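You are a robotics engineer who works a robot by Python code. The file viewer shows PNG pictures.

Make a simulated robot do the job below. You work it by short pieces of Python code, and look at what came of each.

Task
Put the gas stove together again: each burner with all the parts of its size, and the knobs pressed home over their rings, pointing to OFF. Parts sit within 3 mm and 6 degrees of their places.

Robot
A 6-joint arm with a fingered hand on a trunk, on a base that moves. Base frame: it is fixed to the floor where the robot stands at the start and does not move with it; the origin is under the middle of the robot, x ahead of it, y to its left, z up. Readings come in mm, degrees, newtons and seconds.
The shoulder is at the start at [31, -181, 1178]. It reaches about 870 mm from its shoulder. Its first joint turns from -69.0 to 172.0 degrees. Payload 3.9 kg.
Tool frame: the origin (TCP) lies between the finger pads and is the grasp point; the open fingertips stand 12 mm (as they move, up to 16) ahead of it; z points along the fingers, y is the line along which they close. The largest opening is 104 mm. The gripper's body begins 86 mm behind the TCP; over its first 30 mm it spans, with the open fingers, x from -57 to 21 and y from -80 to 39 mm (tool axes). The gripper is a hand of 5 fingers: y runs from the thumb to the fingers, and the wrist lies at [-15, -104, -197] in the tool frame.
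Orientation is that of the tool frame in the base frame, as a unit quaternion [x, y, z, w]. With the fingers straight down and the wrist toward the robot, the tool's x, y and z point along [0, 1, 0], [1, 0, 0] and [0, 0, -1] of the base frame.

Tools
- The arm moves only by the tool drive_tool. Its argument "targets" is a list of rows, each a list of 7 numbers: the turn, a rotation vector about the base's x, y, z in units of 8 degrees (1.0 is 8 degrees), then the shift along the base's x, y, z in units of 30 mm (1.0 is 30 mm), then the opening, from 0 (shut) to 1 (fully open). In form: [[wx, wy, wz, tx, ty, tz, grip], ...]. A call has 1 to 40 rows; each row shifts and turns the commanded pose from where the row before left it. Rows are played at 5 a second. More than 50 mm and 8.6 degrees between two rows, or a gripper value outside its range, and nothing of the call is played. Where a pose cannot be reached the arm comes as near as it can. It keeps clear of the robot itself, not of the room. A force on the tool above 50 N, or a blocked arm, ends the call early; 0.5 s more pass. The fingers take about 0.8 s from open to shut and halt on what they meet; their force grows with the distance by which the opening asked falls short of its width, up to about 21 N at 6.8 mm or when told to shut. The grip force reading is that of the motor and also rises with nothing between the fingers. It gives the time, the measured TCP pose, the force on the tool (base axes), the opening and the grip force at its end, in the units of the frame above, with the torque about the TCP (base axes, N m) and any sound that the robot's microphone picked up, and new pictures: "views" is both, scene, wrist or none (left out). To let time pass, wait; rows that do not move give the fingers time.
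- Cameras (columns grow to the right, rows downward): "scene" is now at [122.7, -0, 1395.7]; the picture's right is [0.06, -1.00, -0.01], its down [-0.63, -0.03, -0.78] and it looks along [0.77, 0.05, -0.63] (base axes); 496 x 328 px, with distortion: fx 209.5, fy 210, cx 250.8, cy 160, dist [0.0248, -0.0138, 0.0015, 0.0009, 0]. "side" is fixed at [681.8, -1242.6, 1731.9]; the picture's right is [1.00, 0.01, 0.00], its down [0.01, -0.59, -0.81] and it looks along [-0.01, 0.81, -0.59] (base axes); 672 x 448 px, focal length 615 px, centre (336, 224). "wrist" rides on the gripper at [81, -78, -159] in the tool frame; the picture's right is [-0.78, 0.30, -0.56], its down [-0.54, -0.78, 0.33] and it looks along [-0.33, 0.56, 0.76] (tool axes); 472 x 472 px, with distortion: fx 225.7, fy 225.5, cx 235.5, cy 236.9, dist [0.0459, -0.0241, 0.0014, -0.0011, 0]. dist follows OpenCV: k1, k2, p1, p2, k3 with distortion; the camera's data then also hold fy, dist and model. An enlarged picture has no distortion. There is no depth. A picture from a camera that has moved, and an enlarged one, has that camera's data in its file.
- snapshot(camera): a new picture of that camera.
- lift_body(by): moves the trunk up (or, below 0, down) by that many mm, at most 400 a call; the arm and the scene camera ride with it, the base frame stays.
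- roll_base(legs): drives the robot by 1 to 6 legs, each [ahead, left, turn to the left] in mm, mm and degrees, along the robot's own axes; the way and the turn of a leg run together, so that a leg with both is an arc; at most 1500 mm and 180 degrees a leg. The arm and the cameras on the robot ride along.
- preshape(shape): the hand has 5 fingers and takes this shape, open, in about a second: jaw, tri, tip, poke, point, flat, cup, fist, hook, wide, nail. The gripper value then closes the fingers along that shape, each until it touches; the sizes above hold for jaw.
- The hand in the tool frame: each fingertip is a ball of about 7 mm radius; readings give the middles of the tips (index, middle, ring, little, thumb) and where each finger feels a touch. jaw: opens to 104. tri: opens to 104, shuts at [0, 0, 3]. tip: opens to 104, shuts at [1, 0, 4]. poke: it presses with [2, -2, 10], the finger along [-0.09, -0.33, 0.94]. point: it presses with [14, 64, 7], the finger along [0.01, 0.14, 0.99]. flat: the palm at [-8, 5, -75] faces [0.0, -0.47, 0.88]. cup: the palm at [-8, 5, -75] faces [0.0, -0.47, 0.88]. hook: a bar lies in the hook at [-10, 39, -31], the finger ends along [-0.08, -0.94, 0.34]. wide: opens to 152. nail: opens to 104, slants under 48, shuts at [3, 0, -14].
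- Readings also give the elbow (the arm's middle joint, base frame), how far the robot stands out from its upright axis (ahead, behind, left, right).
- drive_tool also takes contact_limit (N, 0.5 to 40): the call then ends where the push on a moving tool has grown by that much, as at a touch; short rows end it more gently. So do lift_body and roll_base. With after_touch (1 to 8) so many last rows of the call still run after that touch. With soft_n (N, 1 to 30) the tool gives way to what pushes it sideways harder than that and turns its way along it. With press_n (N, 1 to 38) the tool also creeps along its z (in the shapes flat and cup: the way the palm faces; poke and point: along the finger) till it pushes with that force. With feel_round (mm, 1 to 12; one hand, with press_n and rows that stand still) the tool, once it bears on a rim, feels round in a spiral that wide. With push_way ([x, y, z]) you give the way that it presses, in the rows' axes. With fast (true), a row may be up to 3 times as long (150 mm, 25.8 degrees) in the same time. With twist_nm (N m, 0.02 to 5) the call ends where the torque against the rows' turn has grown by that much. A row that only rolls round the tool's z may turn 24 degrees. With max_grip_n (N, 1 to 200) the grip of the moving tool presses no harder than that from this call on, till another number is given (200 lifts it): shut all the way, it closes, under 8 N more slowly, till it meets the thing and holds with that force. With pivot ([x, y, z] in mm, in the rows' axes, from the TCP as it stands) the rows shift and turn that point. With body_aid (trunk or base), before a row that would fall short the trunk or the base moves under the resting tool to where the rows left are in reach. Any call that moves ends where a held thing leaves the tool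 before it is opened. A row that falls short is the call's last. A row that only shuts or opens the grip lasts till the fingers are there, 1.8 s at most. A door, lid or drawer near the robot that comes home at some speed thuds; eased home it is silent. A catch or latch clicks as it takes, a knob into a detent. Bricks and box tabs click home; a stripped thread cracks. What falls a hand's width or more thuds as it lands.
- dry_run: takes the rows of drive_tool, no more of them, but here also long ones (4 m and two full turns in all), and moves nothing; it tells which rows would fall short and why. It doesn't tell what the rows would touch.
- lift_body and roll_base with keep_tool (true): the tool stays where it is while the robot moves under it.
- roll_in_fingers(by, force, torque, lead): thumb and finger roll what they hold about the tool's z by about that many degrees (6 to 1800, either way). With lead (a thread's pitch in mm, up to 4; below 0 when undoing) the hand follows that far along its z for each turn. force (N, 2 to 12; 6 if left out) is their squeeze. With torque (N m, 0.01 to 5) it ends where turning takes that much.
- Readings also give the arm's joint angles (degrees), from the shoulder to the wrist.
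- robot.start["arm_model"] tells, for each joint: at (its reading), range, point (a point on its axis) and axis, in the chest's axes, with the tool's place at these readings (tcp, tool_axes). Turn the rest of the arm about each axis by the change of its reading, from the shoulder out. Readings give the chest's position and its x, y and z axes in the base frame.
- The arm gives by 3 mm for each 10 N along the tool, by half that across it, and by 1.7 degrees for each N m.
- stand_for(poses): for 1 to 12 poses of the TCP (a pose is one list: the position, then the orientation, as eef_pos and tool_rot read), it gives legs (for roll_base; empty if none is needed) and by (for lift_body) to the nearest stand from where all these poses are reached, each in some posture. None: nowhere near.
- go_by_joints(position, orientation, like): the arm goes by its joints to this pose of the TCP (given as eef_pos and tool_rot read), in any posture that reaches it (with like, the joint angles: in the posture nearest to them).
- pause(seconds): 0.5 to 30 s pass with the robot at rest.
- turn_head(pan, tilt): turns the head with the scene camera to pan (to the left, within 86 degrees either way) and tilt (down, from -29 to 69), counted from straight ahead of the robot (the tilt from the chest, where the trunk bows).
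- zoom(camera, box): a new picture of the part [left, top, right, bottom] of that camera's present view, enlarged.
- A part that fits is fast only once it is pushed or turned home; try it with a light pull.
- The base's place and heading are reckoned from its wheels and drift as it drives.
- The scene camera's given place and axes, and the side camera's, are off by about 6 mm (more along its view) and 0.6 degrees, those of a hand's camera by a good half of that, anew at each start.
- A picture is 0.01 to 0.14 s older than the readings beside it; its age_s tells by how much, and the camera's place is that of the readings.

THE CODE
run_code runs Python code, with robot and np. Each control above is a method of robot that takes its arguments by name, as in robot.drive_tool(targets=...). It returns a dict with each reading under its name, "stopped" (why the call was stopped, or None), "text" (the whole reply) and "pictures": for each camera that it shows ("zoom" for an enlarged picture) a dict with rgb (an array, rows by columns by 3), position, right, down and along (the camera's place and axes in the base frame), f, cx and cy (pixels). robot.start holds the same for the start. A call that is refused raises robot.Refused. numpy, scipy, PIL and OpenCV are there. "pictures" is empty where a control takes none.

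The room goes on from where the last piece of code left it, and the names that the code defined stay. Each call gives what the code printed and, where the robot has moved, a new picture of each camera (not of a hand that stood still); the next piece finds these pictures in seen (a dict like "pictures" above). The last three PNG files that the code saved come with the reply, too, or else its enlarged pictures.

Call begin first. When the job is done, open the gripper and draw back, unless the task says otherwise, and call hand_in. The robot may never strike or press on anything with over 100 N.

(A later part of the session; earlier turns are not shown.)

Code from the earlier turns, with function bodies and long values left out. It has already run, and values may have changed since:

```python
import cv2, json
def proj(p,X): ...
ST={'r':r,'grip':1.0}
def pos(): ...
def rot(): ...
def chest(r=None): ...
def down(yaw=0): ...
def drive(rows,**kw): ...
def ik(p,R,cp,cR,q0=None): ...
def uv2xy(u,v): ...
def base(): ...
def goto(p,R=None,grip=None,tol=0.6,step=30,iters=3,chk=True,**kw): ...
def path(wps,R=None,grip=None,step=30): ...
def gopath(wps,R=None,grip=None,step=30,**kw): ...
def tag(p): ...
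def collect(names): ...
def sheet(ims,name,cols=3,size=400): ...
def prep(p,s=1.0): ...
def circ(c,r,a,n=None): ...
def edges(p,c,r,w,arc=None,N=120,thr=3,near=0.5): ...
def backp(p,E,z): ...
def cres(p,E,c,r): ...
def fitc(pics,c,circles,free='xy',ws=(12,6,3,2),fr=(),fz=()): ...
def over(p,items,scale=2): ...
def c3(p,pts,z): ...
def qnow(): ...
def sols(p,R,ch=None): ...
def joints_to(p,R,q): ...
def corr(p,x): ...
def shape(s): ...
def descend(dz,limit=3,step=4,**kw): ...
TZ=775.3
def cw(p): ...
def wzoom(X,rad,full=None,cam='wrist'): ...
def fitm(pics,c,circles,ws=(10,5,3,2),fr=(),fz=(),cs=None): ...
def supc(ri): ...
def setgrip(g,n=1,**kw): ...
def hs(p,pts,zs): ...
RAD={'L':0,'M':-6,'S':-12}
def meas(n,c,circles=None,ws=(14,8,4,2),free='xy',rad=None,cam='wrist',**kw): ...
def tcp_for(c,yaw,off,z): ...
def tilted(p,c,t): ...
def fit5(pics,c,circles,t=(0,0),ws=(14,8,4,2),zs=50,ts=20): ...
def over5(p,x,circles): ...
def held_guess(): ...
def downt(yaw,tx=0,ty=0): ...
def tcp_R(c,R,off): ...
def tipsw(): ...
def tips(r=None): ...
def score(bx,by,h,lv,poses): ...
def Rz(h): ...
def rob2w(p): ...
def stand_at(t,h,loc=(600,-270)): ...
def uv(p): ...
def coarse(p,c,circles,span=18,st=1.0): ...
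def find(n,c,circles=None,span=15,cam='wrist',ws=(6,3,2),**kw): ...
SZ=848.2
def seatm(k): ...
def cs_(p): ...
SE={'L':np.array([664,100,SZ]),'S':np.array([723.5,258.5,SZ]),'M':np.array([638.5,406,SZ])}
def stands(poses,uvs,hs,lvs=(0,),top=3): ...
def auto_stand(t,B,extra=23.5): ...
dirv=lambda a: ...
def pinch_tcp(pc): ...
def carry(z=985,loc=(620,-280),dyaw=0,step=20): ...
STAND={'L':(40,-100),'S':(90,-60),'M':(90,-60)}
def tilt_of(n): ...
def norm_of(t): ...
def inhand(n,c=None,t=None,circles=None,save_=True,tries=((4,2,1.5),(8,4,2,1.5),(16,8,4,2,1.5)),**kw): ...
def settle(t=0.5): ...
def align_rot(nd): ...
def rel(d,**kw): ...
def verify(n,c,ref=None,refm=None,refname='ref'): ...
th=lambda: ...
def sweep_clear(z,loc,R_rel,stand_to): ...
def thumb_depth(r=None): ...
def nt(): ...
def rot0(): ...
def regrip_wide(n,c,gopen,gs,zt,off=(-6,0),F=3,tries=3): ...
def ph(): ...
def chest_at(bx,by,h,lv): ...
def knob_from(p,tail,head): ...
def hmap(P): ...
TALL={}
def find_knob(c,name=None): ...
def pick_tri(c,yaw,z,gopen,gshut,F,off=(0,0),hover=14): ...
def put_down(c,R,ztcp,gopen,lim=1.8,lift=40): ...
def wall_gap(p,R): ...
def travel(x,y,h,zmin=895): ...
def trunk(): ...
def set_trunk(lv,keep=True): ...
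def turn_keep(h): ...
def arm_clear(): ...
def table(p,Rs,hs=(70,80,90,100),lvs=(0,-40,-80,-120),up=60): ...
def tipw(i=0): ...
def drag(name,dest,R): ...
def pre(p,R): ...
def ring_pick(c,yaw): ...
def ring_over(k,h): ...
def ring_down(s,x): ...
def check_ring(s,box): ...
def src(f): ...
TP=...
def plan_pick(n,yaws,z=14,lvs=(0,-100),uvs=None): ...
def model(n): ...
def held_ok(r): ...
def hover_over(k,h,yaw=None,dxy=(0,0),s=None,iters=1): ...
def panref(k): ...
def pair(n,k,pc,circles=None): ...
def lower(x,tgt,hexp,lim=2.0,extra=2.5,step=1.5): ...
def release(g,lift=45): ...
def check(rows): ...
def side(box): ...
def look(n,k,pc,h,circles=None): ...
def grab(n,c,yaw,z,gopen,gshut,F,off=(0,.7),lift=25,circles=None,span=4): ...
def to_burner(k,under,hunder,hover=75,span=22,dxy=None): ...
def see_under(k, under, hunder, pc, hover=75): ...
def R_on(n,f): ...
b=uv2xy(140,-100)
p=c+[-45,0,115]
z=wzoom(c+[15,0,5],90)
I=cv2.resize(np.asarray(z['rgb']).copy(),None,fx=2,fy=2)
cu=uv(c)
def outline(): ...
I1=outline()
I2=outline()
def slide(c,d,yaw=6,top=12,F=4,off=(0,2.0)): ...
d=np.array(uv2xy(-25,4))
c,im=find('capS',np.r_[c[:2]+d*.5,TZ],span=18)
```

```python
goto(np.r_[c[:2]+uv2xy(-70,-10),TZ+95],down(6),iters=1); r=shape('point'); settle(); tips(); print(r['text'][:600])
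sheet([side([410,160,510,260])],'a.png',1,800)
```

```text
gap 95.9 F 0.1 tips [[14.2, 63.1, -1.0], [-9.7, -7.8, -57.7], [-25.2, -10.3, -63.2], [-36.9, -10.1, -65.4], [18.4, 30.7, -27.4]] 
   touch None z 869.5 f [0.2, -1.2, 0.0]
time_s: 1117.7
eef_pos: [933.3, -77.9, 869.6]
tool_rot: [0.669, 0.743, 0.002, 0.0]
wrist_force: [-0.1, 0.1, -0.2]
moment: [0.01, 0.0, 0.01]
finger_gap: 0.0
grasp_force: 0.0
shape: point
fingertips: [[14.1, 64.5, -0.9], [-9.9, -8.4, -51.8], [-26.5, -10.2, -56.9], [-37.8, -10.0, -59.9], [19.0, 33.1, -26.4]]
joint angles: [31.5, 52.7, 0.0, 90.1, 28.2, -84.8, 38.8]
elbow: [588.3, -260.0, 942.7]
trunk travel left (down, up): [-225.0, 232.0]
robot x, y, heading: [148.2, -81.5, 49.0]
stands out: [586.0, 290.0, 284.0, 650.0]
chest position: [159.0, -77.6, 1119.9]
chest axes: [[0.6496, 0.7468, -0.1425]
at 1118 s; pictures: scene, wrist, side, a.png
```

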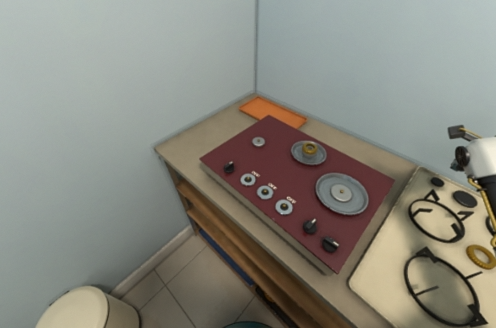

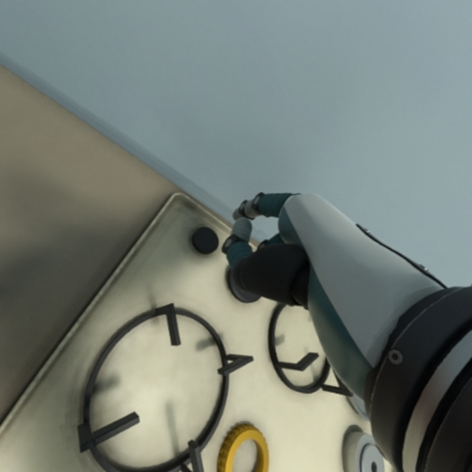

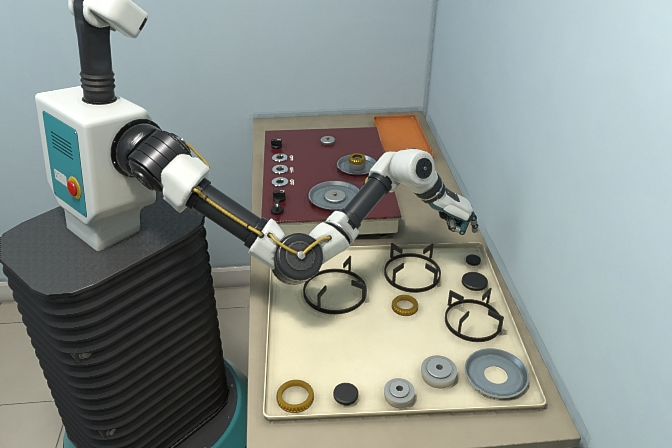

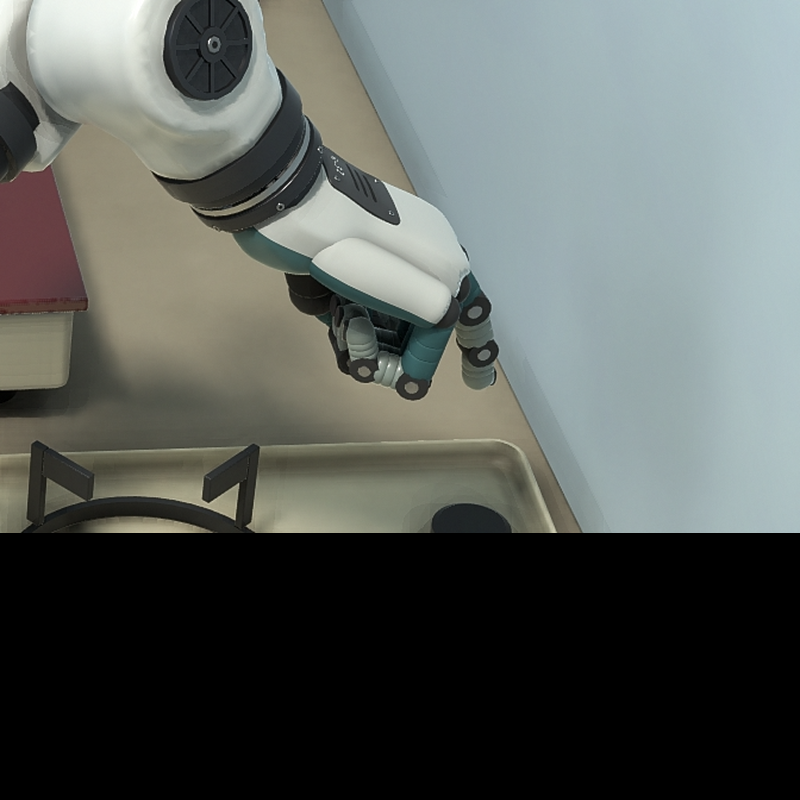

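```python
def hook_pull(n,c,r,dirdeg,dist,yaw=6,h=9.5,gap=1.0):
    R=down(yaw); tp=np.array(ST['r']['fingertips'][0]); d=dirv(dirdeg); d=np.r_[d[:2],0]
    t=np.r_[c[:2],TZ+h]-d*(r+6.5+gap); p=t-R.apply(tp)
    goto(p+[0,0,40],R,iters=1); settle(); c,im=find(n,c,span=5)
    t=np.r_[c[:2],TZ+h]-d*(r+6.5+gap); p=t-R.apply(tp); print('tip at uv',uv(t))
    goto(p+[0,0,14],R,iters=2); r_=descend(pos()[2]-p[2],2,1.5); print('down: touch',r_['stopped'] is not None,round(pos()[2]-p[2],1)); tips()
    if pos()[2]-p[2]>5: rel([0,0,20]); return c,im
    r_=rel(d*(dist+gap),step=2.5,contact_limit=3); print(r_['stopped']); tips()
    rel(-d*2+[0,0,3]); rel([0,0,45],step=10); settle()
    return find(n,c+d*dist,span=14)
c,im=hook_pull('capS',c,18,184,24); print(uv(c)); sheet([im],'a.png',1,600)
```

```text
capS at [1002.23  -60.4   775.3 ] moved [0.32 0.24] (0.41, 86, 96) 
tip at uv [1015.38 -169.27]
down: touch False -1.8
gap 95.9 F 0.1 tips [[14.2, 63.1, -1.0], [-9.7, -7.8, -57.7], [-25.2, -10.3, -63.2], [-37.9, -9.7, -66.8], [16.9, 30.5, -26.5]] 
   touch None z 782.0 f [0.5, 0.5, -0.9]
None
gap 95.9 F 0.1 tips [[14.2, 63.1, -1.0], [-9.7, -7.8, -57.7], [-25.2, -10.3, -63.2], [-37.9, -9.7, -66.8], [16.9, 30.5, -26.5]] 
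   touch None z 783.3 f [0.3, 1.0, -0.4]
capS at [977.84 -64.46 775.3 ] moved [-0.45 -2.38] (0.36, 106, 118) 
[ 965.21 -169.7 ]
at 1130 s; pictures: scene, wrist, side, a.png
```

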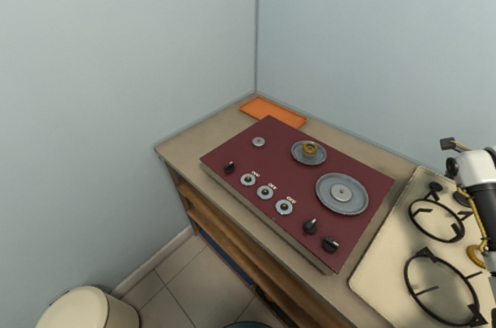

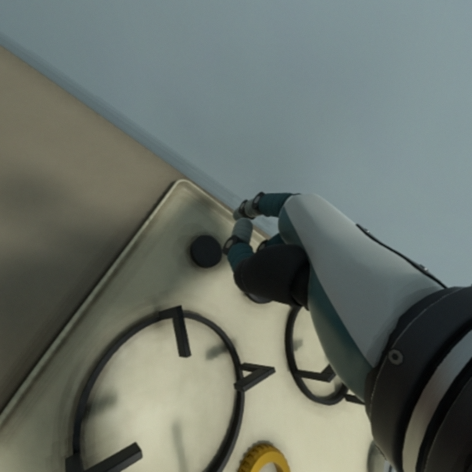

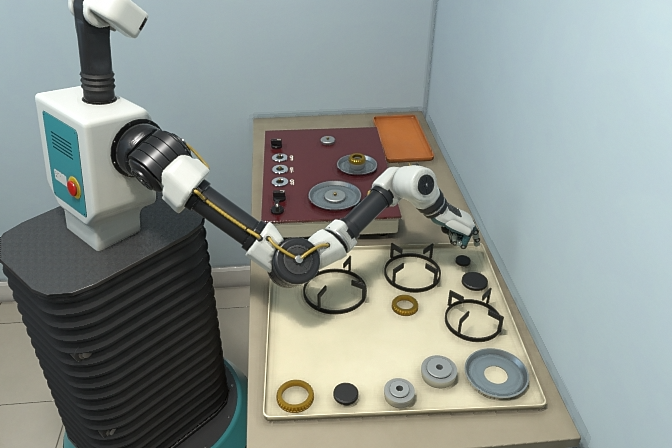

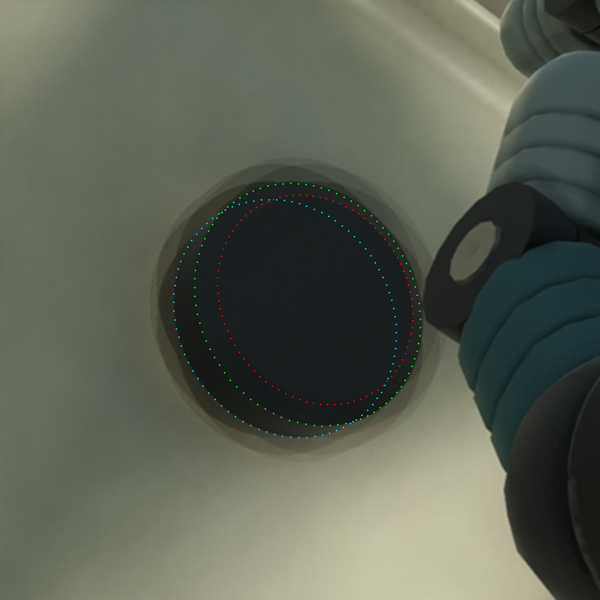

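```python
cS=c.copy(); rel([0,0,25]); 
cL=np.r_[np.array(TP['capL'])+[0,9],TZ]
goto(cL+[-20,-35,110],down(6),iters=1); settle(); cL,im0=find('capL',cL,span=10)
cL,im=hook_pull('capL',cL,30,184,12); print(uv(cL))
goto(np.r_[cS[:2]+uv2xy(-35,0),TZ+110],down(6),iters=1); shape('tri'); setgrip(.45,3); settle()
cS,im2=find('capS',cS,span=6); cL,im3=find('capL',cL,span=6); sheet([im0,im,im2],'a.png',3,500)
```

```text
capL at [ 990.37 -140.21  775.3 ] moved [-1.63 -2.21] (0.32, 116, 137) 
capL at [ 993.31 -139.51  775.3 ] moved [2.94 0.7 ] (0.32, 82, 95) 
tip at uv [1009.96 -247.42]
down: touch False 0.7
gap 95.9 F 0.1 tips [[14.2, 63.1, -1.0], [-9.7, -7.8, -57.7], [-25.2, -10.3, -63.2], [-37.9, -9.7, -66.8], [16.9, 30.5, -26.5]] 
   touch None z 784.5 f [0.0, 1.0, 0.0]
None
gap 0.3 F 0.0 tips [[14.2, 63.1, -1.0], [-9.7, -7.8, -57.7], [-25.2, -10.3, -63.2], [-37.9, -9.7, -66.8], [16.9, 30.5, -26.5]] 
   touch [[15.3, 56.1, -2.3], None, None, None, None] z 783.8 f [0.2, 0.5, 0.6]
capL at [ 980.69 -140.78  775.3 ] moved [-0.66 -0.43] (0.3, 113, 128) 
[ 959.79 -245.88]
capS at [976.93 -64.07 775.3 ] moved [-0.91  0.39] (0.52, 120, 126) 
capL at [ 982.63 -136.03  775.3 ] moved [1.95 4.75] (0.63, 55, 74)
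at 1151 s; pictures: scene, wrist, side, a.png
```

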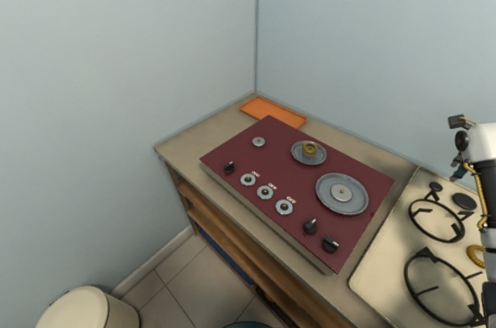

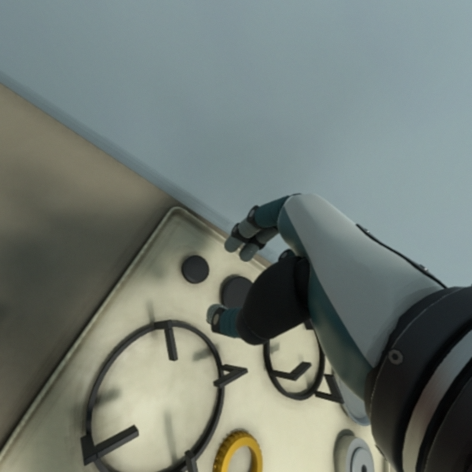

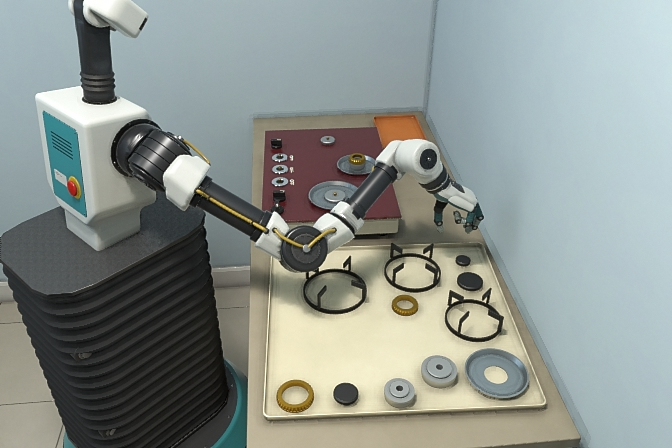

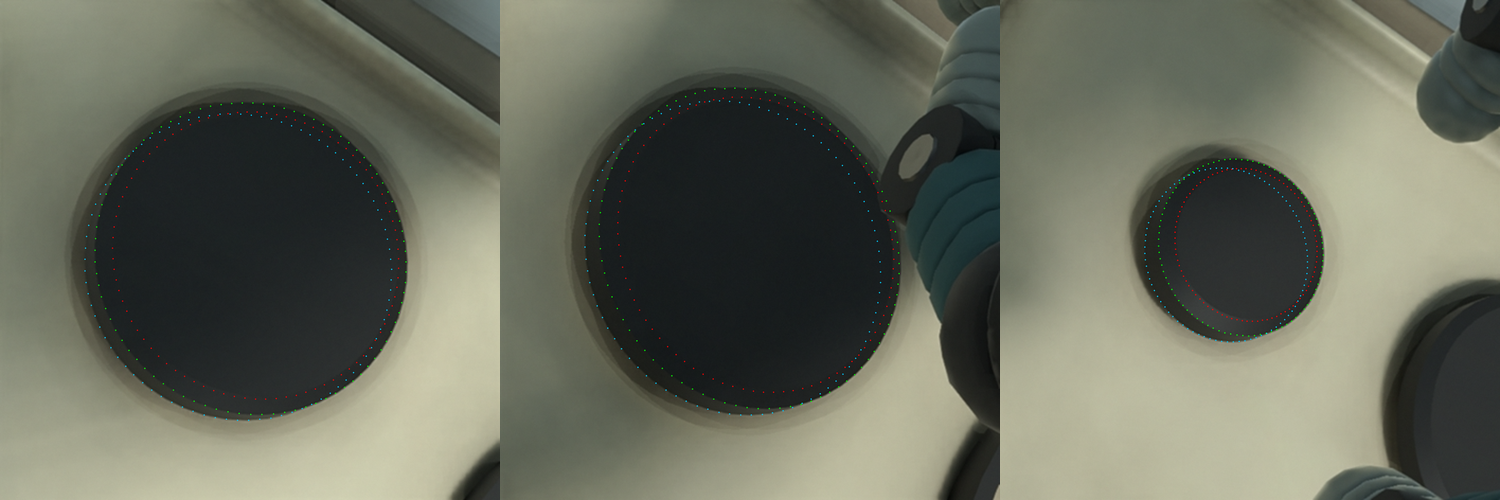

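```python
TP['capL']=(981,-149)
ok,c=grab('capS',cS,8,TZ+10.5,.44,.20,6,off=(-1,.8),lift=10)
if ok:
    for i in range(3):
        rel([0,-8,0],step=8); rel([0,8,0],step=8); r=settle(2); x,off,im=inhand('capS',zs=3,ts=8); tips()
    sheet([im,side([440,235,490,275])],'b.png',2,600)
```

```text
pre (0.0, 45, 45, array([ 585., -193.,  920.]), 21)
capS at [974.87 -64.42 775.3 ] moved [-2.05 -0.35] (0.37, 125, 128) 
gap 33.8 F 5.8 tips [[8.9, 22.8, 3.7], [-9.2, 24.6, 3.1], [-25.9, -4.8, -64.5], [-37.1, -6.3, -69.4], [0.2, -22.3, 1.1]] 
   touch [[9.2, 21.2, 8.6], [-6.1, 19.0, 2.7], None, None, [1.3, -16.1, 2.3]] z 785.2 f [1.5, 0.8, 2.2]
   mean [0.67, -0.28, 2.56] tips over foot [6.25 6.82 8.77]
gap 33.4 F 6.1 tips [[8.5, 22.1, 2.7], [-8.7, 22.4, 2.7], [-25.1, -4.4, -65.7], [-37.0, -5.0, -69.6], [0.8, -22.4, 0.8]] 
   touch [[5.9, 17.1, 3.9], [-7.7, 18.3, 2.9], None, None, [1.0, -15.9, 1.9]] z 793.2 f [-0.1, 0.0, -0.8]
weight [0.28, -0.19, -0.71]
capS in hand: at [973.91 -63.79 783.03] tilt [ 0.1  -0.34] tool off [-0.27  0.58 10.17] (0.22, 117, 117)
capS in hand: at [972.56 -64.71 784.26] tilt [-1.49 -0.39] tool off [-2.2  -0.23 10.74] (0.23, 117, 117)
gap 31.7 F 6.0 tips [[8.6, 22.8, 4.5], [-8.7, 22.4, 2.7], [-25.1, -4.4, -65.7], [-37.0, -5.0, -69.6], [-0.2, -21.2, 2.9]] 
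   touch [[7.3, 17.8, 3.6], [-7.0, 18.2, 2.9], None, None, [1.0, -16.5, 2.7]] z 795.0 f [0.7, 0.4, -1.9]
capS in hand: at [974.72 -66.12 783.61] tilt [-0.3  -1.33] tool off [-2.89  0.34 10.49] (0.18, 111, 112)
gap 31.4 F 6.4 tips [[7.6, 21.8, 4.4], [-8.7, 22.4, 2.7], [-25.1, -4.4, -65.7], [-37.0, -5.0, -69.6], [-0.2, -21.2, 2.9]] 
   touch [[5.9, 17.1, 3.7], [-7.4, 18.0, 4.4], None, None, [-0.3, -15.5, 3.1]] z 794.1 f [-0.2, 0.0, 0.5]
capS in hand: at [974.15 -63.2  783.79] tilt [-0.31 -0.91] tool off [-1.09  1.42 11.81] (0.22, 117, 117)
gap 32.4 F 6.2 tips [[7.6, 21.8, 4.4], [-8.7, 22.4, 2.7], [-25.1, -4.4, -65.7], [-37.0, -5.0, -69.6], [1.3, -22.4, 2.7]] 
   touch [[5.8, 17.1, 4.4], [-6.9, 17.7, 2.5], None, None, [1.2, -15.9, 2.5]] z 795.6 f [0.2, -0.6, -0.9]
at 1172 s; pictures: scene, wrist, side, a.png, b.png
```

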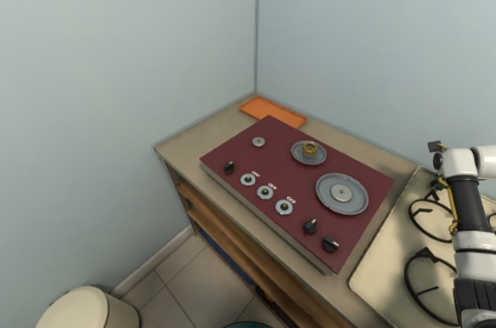

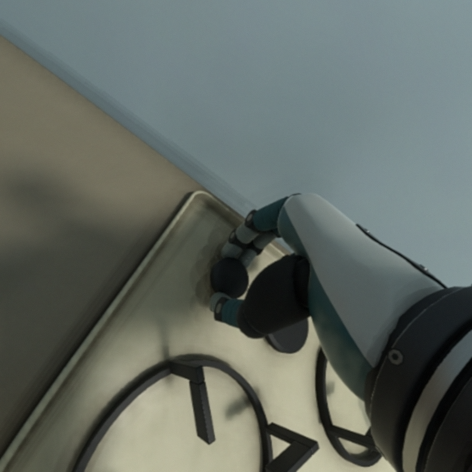

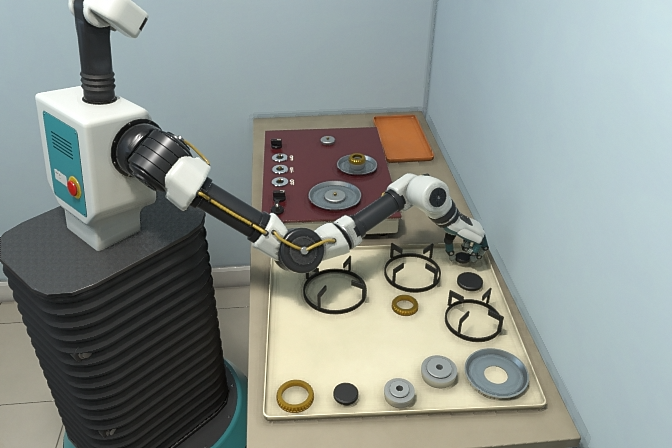

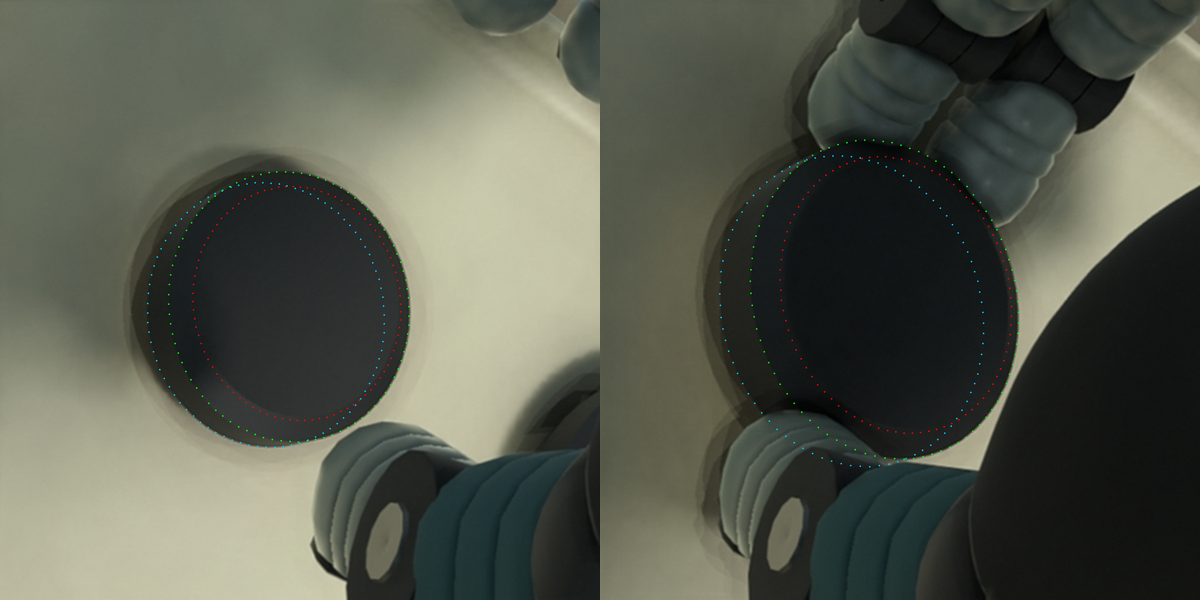

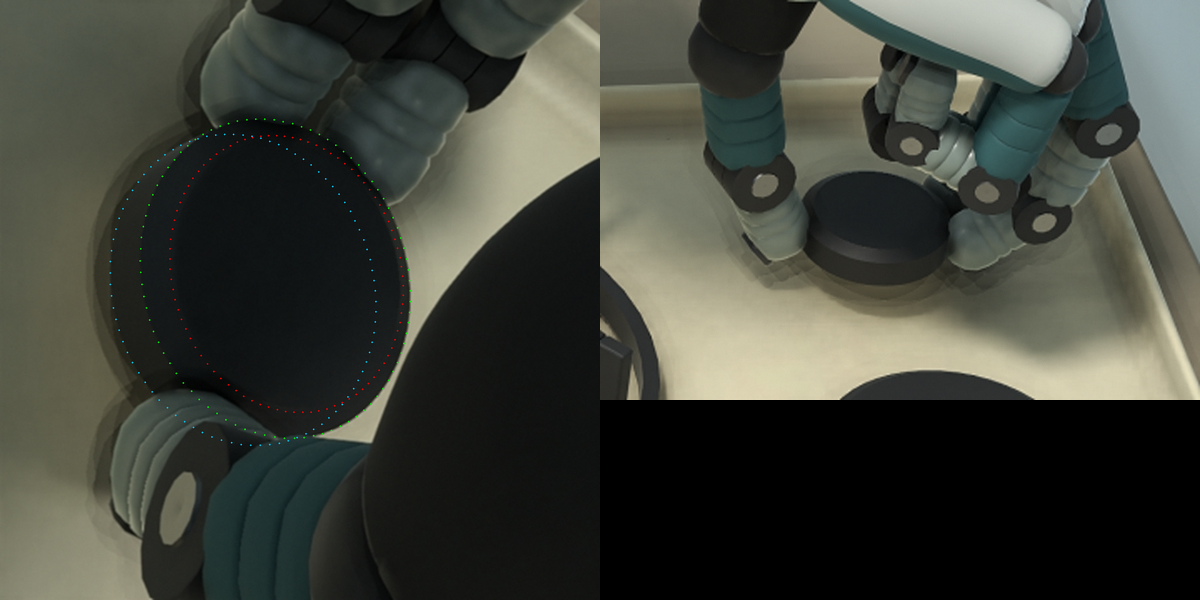

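```python
for yaw in (20,35,50): print(yaw,pre(np.r_[723,265,SZ+42],down(yaw)),pre(np.r_[723,265,SZ+95],down(yaw)), ik(np.r_[723,265,SZ+42],down(yaw),*chest(),qnow())[1].round())
print(pre([900,0,930],down(15)))
stands([(np.r_[723,265,SZ+42],down(35)),(np.r_[723,265,SZ+95],down(35))],[(140,-100)],range(40,70,4),lvs=(0,-60));
```

```text
20 (0.0, 12, -12, array([435.,  65., 903.]), 227) (0.0, 12, 16, array([449.,  81., 931.]), 227) [ 52. -11.  85. -28. -96.  23.]
35 (0.0, 16, -18, array([448.,  51., 897.]), 220) (0.0, 12, 10, array([463.,  68., 925.]), 220) [ 52.  -7.  89. -16. -96.  10.]
50 (0.0, 17, -20, array([467.,  37., 895.]), 219) (0.0, 11, 9, array([481.,  54., 924.]), 219) [ 52.  -3.  91.  -3. -98.  -1.]
(0.0, 17, 60, array([ 597., -177.,  935.]), 83)
   (14.4, 140, -100, 52, 0, [([43.0, -3.0, 84.0, -13.0, -87.0, 15.0], 24), ([48.0, -4.0, 86.0, -14.0, -94.0, 13.0], 45)])
   (14.3, 140, -100, 48, 0, [([45.0, -9.0, 80.0, -16.0, -85.0, 13.0], 35), ([50.0, -9.0, 82.0, -16.0, -91.0, 12.0], 56)])
   (9.5, 140, -100, 44, 0, [([47.0, -13.0, 75.0, -18.0, -82.0, 11.0], 72), ([52.0, -13.0, 77.0, -18.0, -89.0, 10.0], 68)])
at 1172 s; pictures: none, as the robot has not moved
```

```python
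def to_burner(k,under,hunder,hover=55,span=20,zc=935):
    p=pos(); d=np.array(uv2xy(-1,0))*max(0,uv(p)[0]-930)
    gopath([(np.r_[p[:2],max(p[2],TZ+70)],rot()),(np.r_[p[:2]+d,zc-20],rot())],iters=0,step=20)
    set_trunk(0); carry(z=zc); tips()
    travel(*auto_stand(SE[k],STAND[k])); tips()
    R=down(base()[2]-15); d=R.apply([-20,12,0])
    hover_over(k,hover+hunder,dxy=d[:2],s=SE[k]+[0,6,0])
    pc,im1=find('pan'+k,SE[k]+[0,6,0],circles=panref(k),span=span)
    return see_under(k,under,hunder,pc)
def see_under(k,under,hunder,pc):
    P=panref(k); z=wzoom(np.r_[pc[:2],SZ+8],68.1+RAD[k]+6); p2,_,q2=fitc([z],coarse(z,pc,P,3,.5),P,ws=(4,2,1.5))
    C=seatm(k) if under=='seat' else model(under+k)
    u,im=find(under,np.r_[p2[:2],SZ+hunder],circles=C,span=3,ws=(4,2,1.5))
    d=u-p2; d[2]=0; print('pan',p2,q2,under,'- pan',d); tips()
    return p2,d,[over(z,[(p2,P)]),im]
pc,d,ims=to_burner('S','cr',20.5,hover=45); sheet(ims,'a.png',2,600)
```

```text
gap 32.0 F 6.1 tips [[9.5, 23.8, 4.5], [-8.7, 22.4, 2.7], [-25.1, -4.4, -65.7], [-37.0, -5.0, -69.6], [0.6, -21.9, 2.5]] 
   touch [[6.0, 16.8, 3.9], [-7.0, 17.8, 4.1], None, None, [0.9, -16.5, 3.3]] z 935.3 f [0.7, 0.4, -0.4]
base [ 82.2 -74.9  50.7]
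gap 30.3 F 5.7 tips [[9.3, 22.2, 4.5], [-9.4, 22.8, 3.7], [-25.1, -4.4, -65.7], [-37.0, -5.0, -69.6], [1.2, -21.5, 2.6]] 
   touch [[7.0, 17.0, 3.7], [-7.7, 17.8, 4.2], None, None, [1.0, -17.0, 2.9]] z 935.5 f [-0.7, 0.2, -0.7]
pre (0.0, 30, 72, array([442.,  23., 987.]), 200) (0.0, 29, 49, array([430.,  10., 964.]), 200)
panS at [721.36 265.49 848.2 ] moved [-2.14  0.99] (0.38, 63, 77) 
cr at [721.56 264.59 868.7 ] moved [ 0.3  -0.78] (0.32, 123, 123) 
pan [721.26 265.37 848.2 ] (0.25, 60, 60) cr - pan [ 0.3  -0.78  0.  ]
gap 30.8 F 5.3 tips [[9.3, 22.2, 4.5], [-9.4, 22.8, 3.7], [-25.1, -4.4, -65.7], [-37.0, -5.0, -69.6], [-0.1, -22.2, 3.0]] 
   touch [[7.5, 17.3, 3.6], [-7.0, 18.5, 4.6], None, None, [-0.2, -16.1, 2.8]] z 927.5 f [-0.4, -0.6, -0.6]
at 1185 s; pictures: scene, wrist, side, a.png
```

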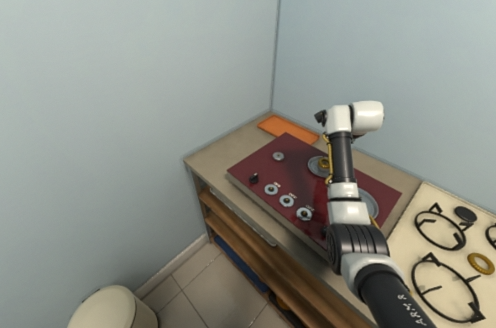

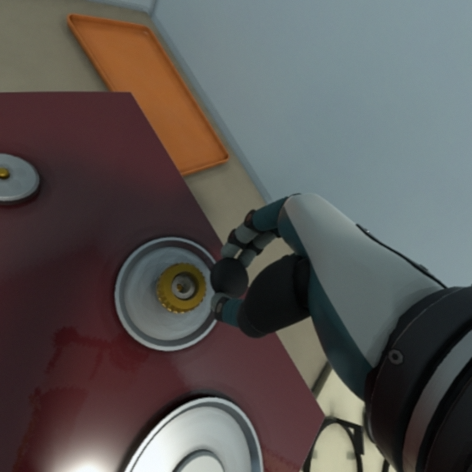

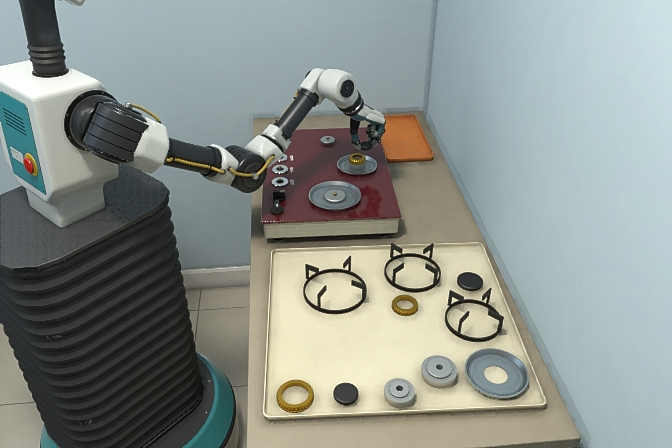

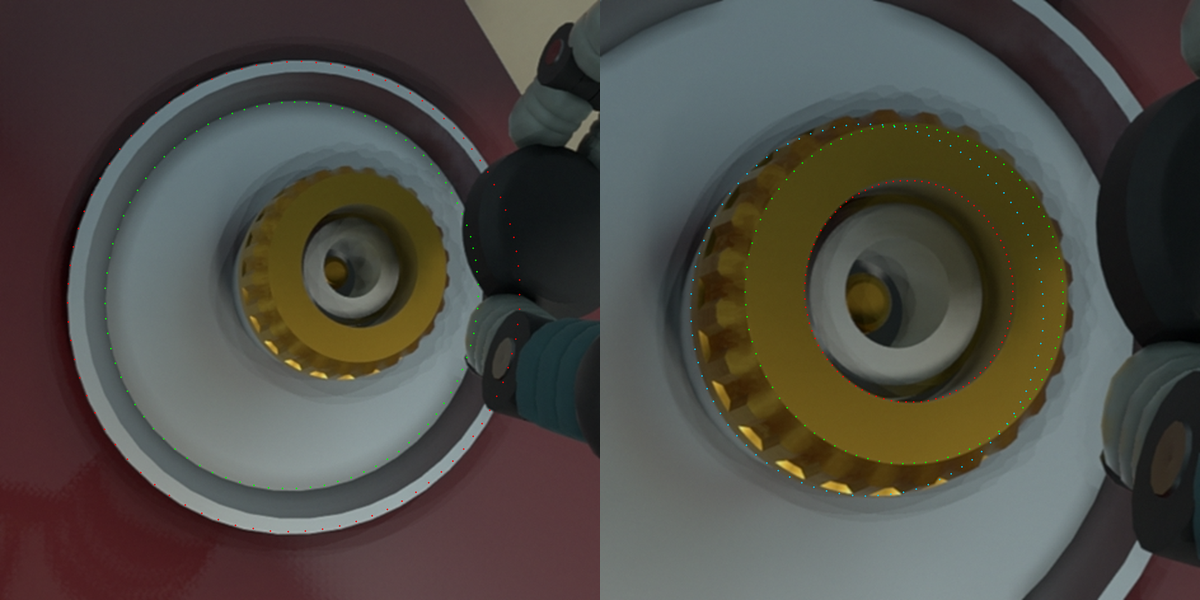

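```python
x,off,im=inhand('capS',zs=1,ts=5)
R=hover_over('S',37,s=pc+d,iters=2)
x,p2,ims=pair('capS','S',pc); print('want',d); sheet(ims+[side([340,143,375,173])],'a.png',3,520)
```

```text
capS in hand: at [743.06 253.76 916.17] tilt [-0.79 -0.35] tool off [-0.46  0.68 11.32] (0.32, 102, 106)
pre (0.0, 27, 77, array([422.,  22., 966.]), 221) (0.0, 27, 60, array([415.,  14., 954.]), 221)
capS in hand: at [721.02 265.19 886.09] tilt [ 1.1  -0.83] tool off [ 1.4  -0.08 11.13] (0.37, 76, 80)
   pan [721.2  265.57 848.2 ] (0.23, 71, 71)  part-pan [-0.18 -0.38 37.89]
want [ 0.3  -0.78  0.  ]
at 1187 s; pictures: scene, wrist, side, a.png
```

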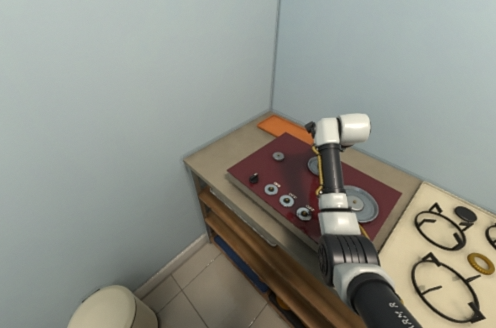

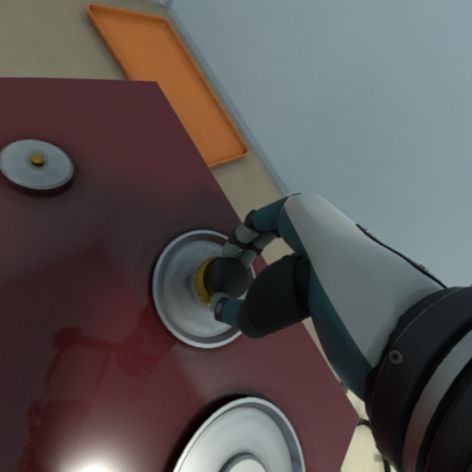

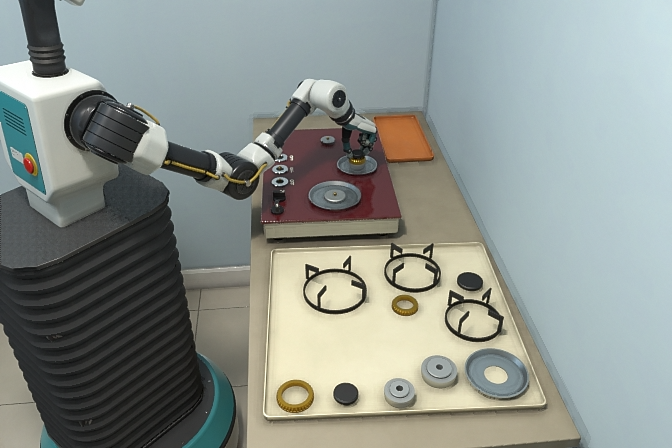

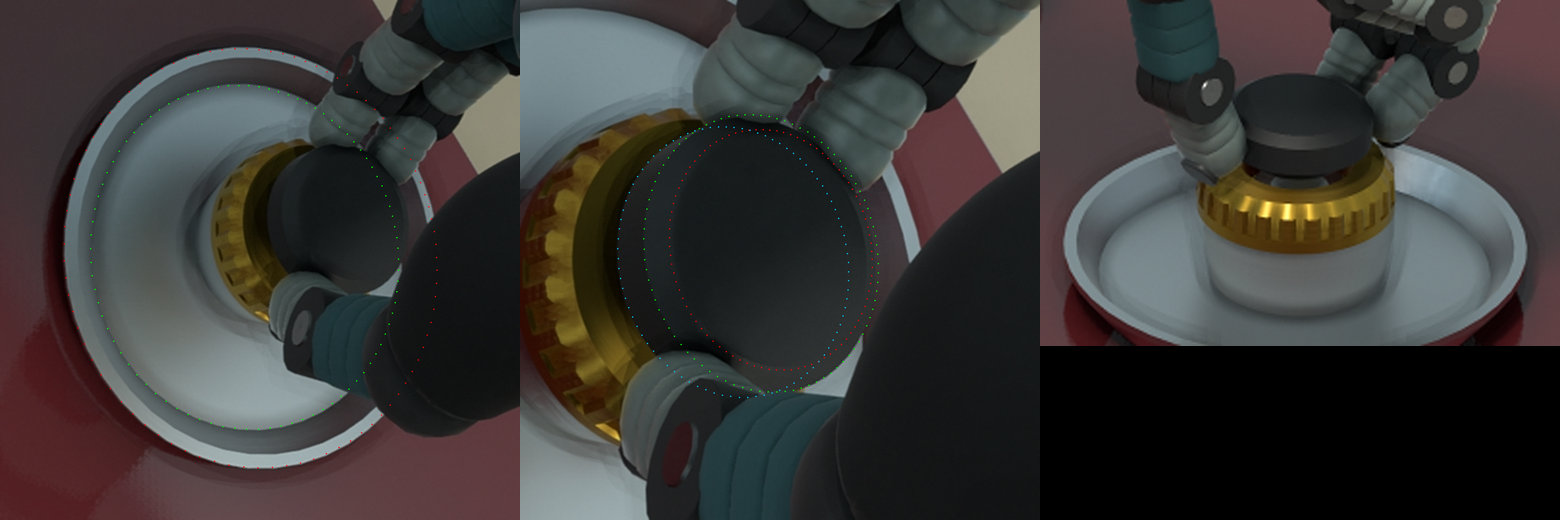

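```python
h=lower(x,x[:3]+[-1.6,0,0],29,lim=2.5)
x,p2,ims=pair('capS','S',pc); sheet(ims[1:]+[side([340,143,375,173])],'a.png',2,700)
```

```text
foot over stove 34.3 (expected 29.0) touch [0.22, -0.02, 0.82]
gap 31.8 F 6.4 tips [[9.3, 22.2, 4.5], [-8.5, 22.7, 1.7], [-25.1, -4.4, -65.7], [-37.0, -5.0, -69.6], [2.0, -21.6, 3.6]] 
   touch [[7.0, 16.7, 4.5], [-7.8, 18.6, 4.2], None, None, [1.2, -17.0, 3.0]] z 893.6 f [-1.2, 0.3, 0.1]
capS in hand: at [719.28 264.44 883.11] tilt [ 0.28 -0.53] tool off [-1.04  0.32 10.48] (0.4, 113, 113)
   pan [721.01 265.65 848.2 ] (0.27, 64, 64)  part-pan [-1.73 -1.21 34.91]
at 1190 s; pictures: scene, wrist, side, a.png
```

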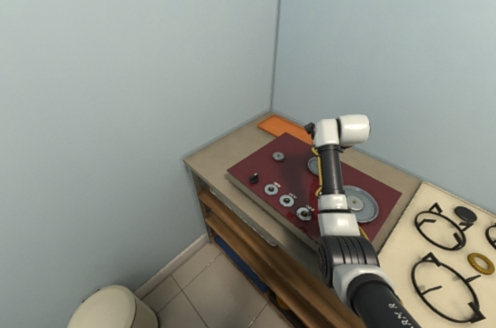

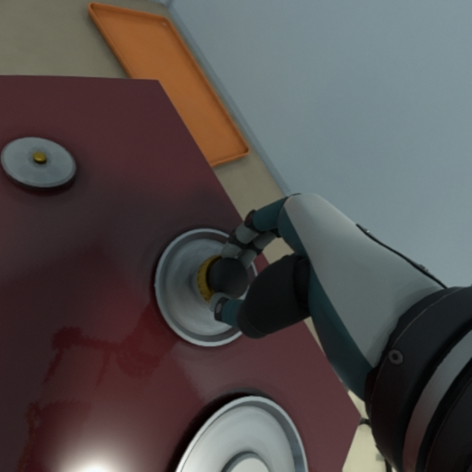

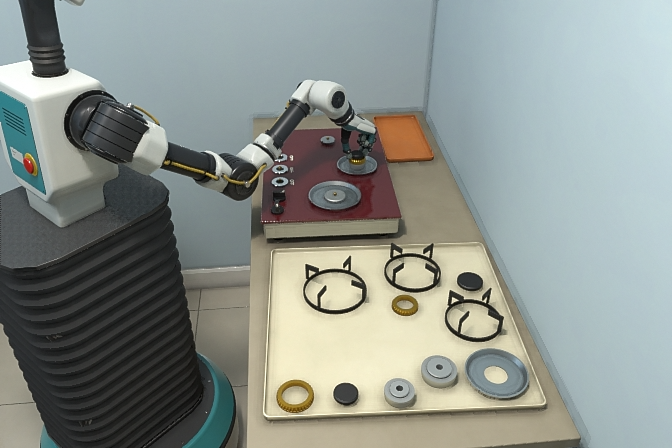

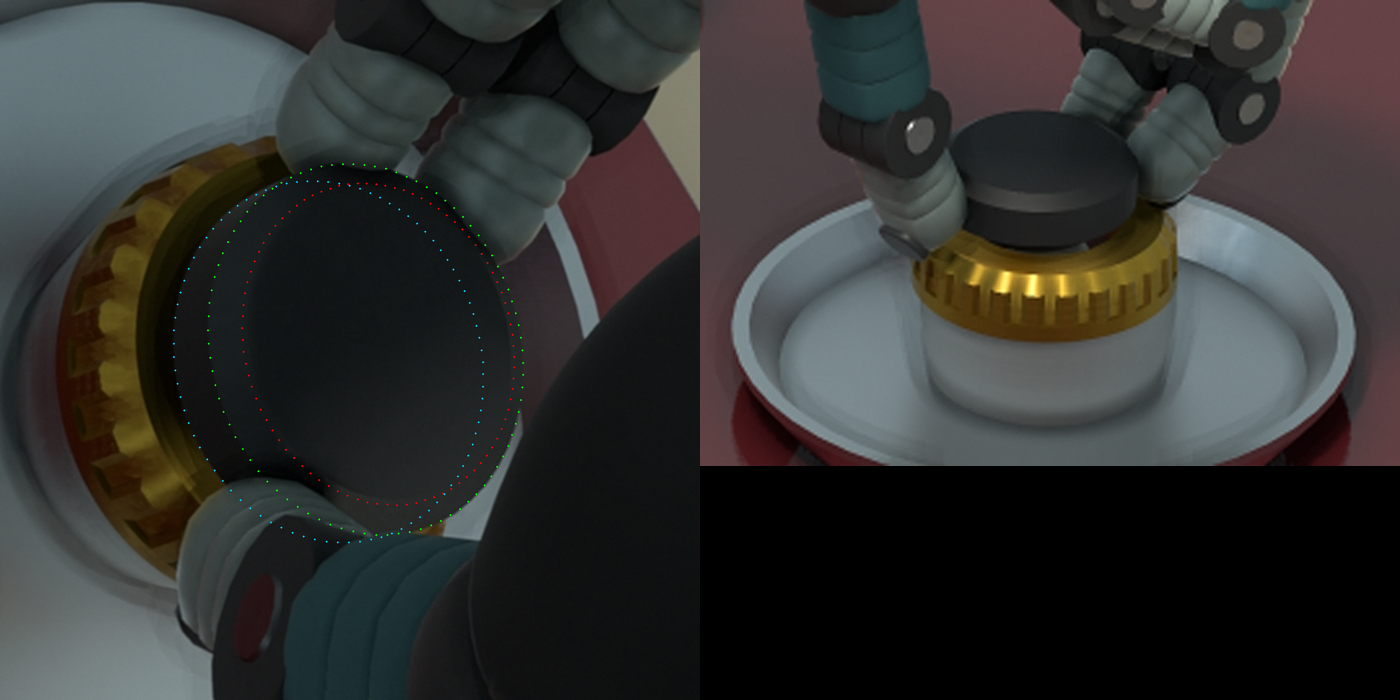

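```python
drive([[0,0,0,0,0,0,g] for g in (.30,.33,.36,.40,.44,.46,.46)]); rel([0,0,45],step=8); settle()
goto(np.r_[pc[:2]+[10,-10],SZ+100],down(35),iters=1); settle()
x,p2,ims=look('capS','S',pc,29); sheet(ims[1:2]+[side([340,143,375,173])],'a.png',2,700)
```

```text
capS in hand: at [720.89 263.42 880.01] tilt [ 0.13 -0.53] tool off [13.62 -4.28 67.05] (0.18, 139, 139)
   pan [721.16 264.07 850.86] (0.26, 168, 168)  part-pan [-0.27 -0.65 29.15]
at 1196 s; pictures: scene, wrist, side, a.png
```

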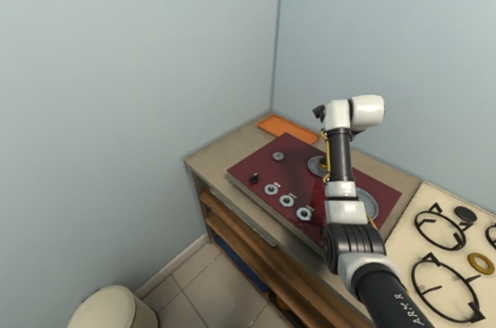

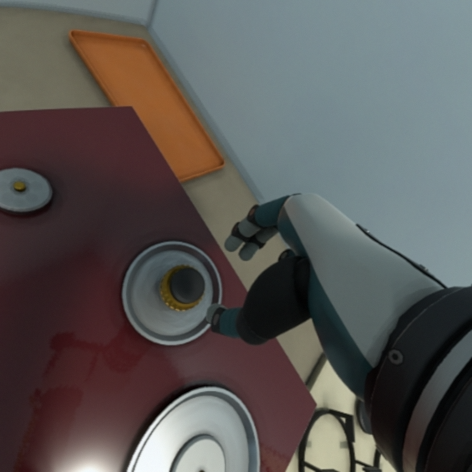

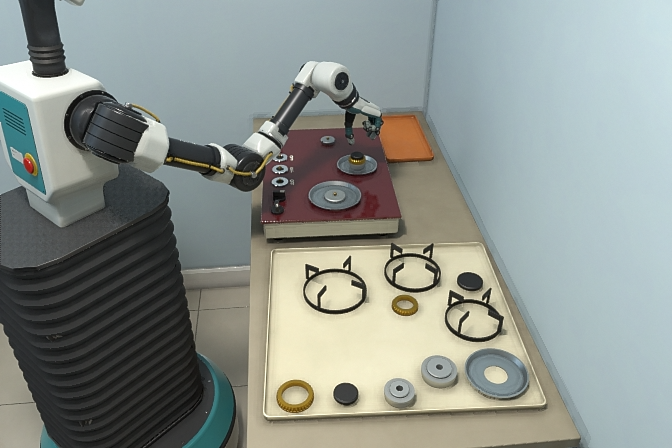

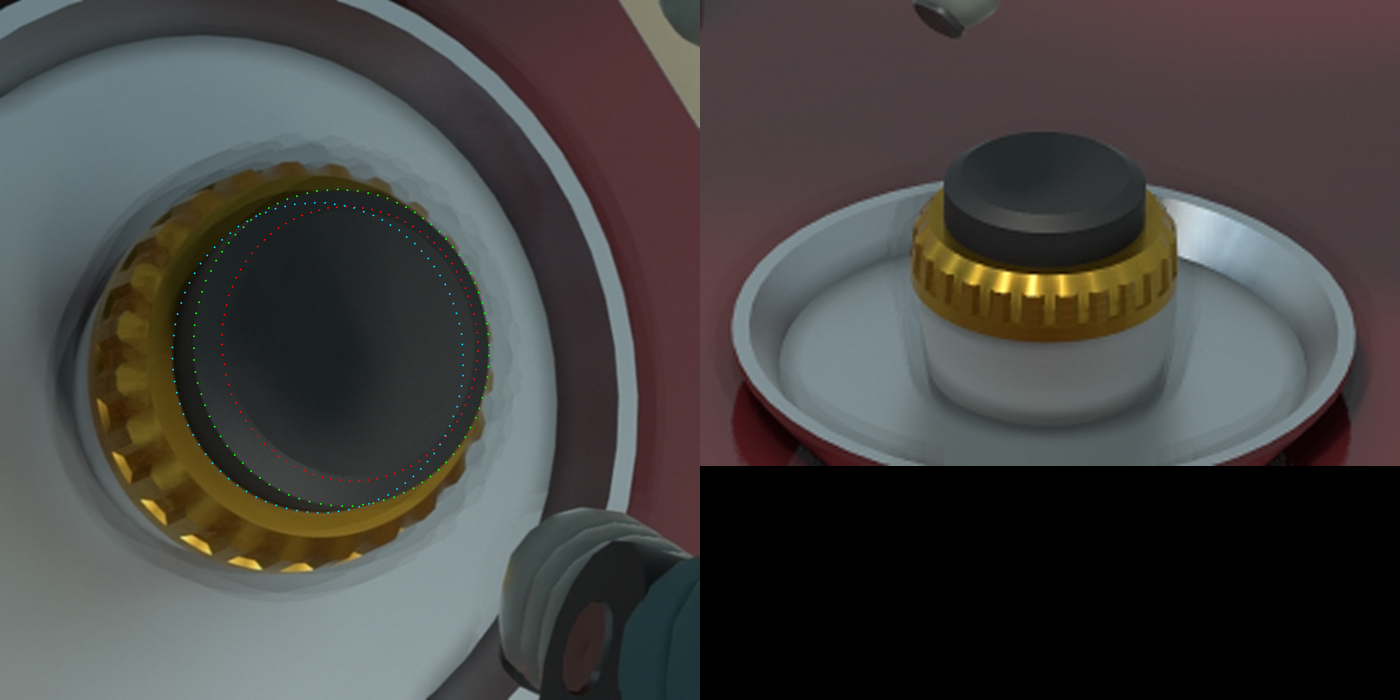

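```python
carry(z=985); TALL.update({'S':45})
B=plan_pick('headL',[-40,35],lvs=(0,))
_,yaw,u,v,h,lv,_i=B[0]
b=uv2xy(u,v); travel(b[0],b[1],h); set_trunk(lv)
c=np.r_[np.array(TP['headL'])+[3,14],TZ]; setgrip(.78,2)
goto(c+[0,0,110],down(yaw),iters=1); settle()
c,im=find('headL',c,span=20); z=wzoom(c+[0,0,10],150); DR=c[:2]-TP['headL']; sheet([im,z],'a.png',2,700)
```

```text
headL (26.8, 35, 135, -290, 11, 0, ([49.0, 11.0, 58.0, 26.0, -71.0, -30.0], 95))
   headL (26.3, 35, 135, -380, 18, 0, ([42.0, 9.0, 70.0, 20.0, -72.0, -20.0], 72))
   headL (21.2, 35, 135, -380, 9, 0, ([50.0, -2.0, 57.0, 15.0, -69.0, -26.0], 96))
   headL (18.7, -40, 135, -290, 11, 0, ([50.0, -3.0, 48.0, -32.0, -72.0, 57.0], 95))
   headL (17.9, -40, 135, -380, 18, 0, ([47.0, -5.0, 53.0, -36.0, -78.0, 63.0], 86))
base [ 159.2 -275.8   11.6]
headL at [ 876.86 -403.17  775.3 ] moved [0.86 1.83] (0.24, 332, 334)
at 1205 s; pictures: scene, wrist, side, a.png
```

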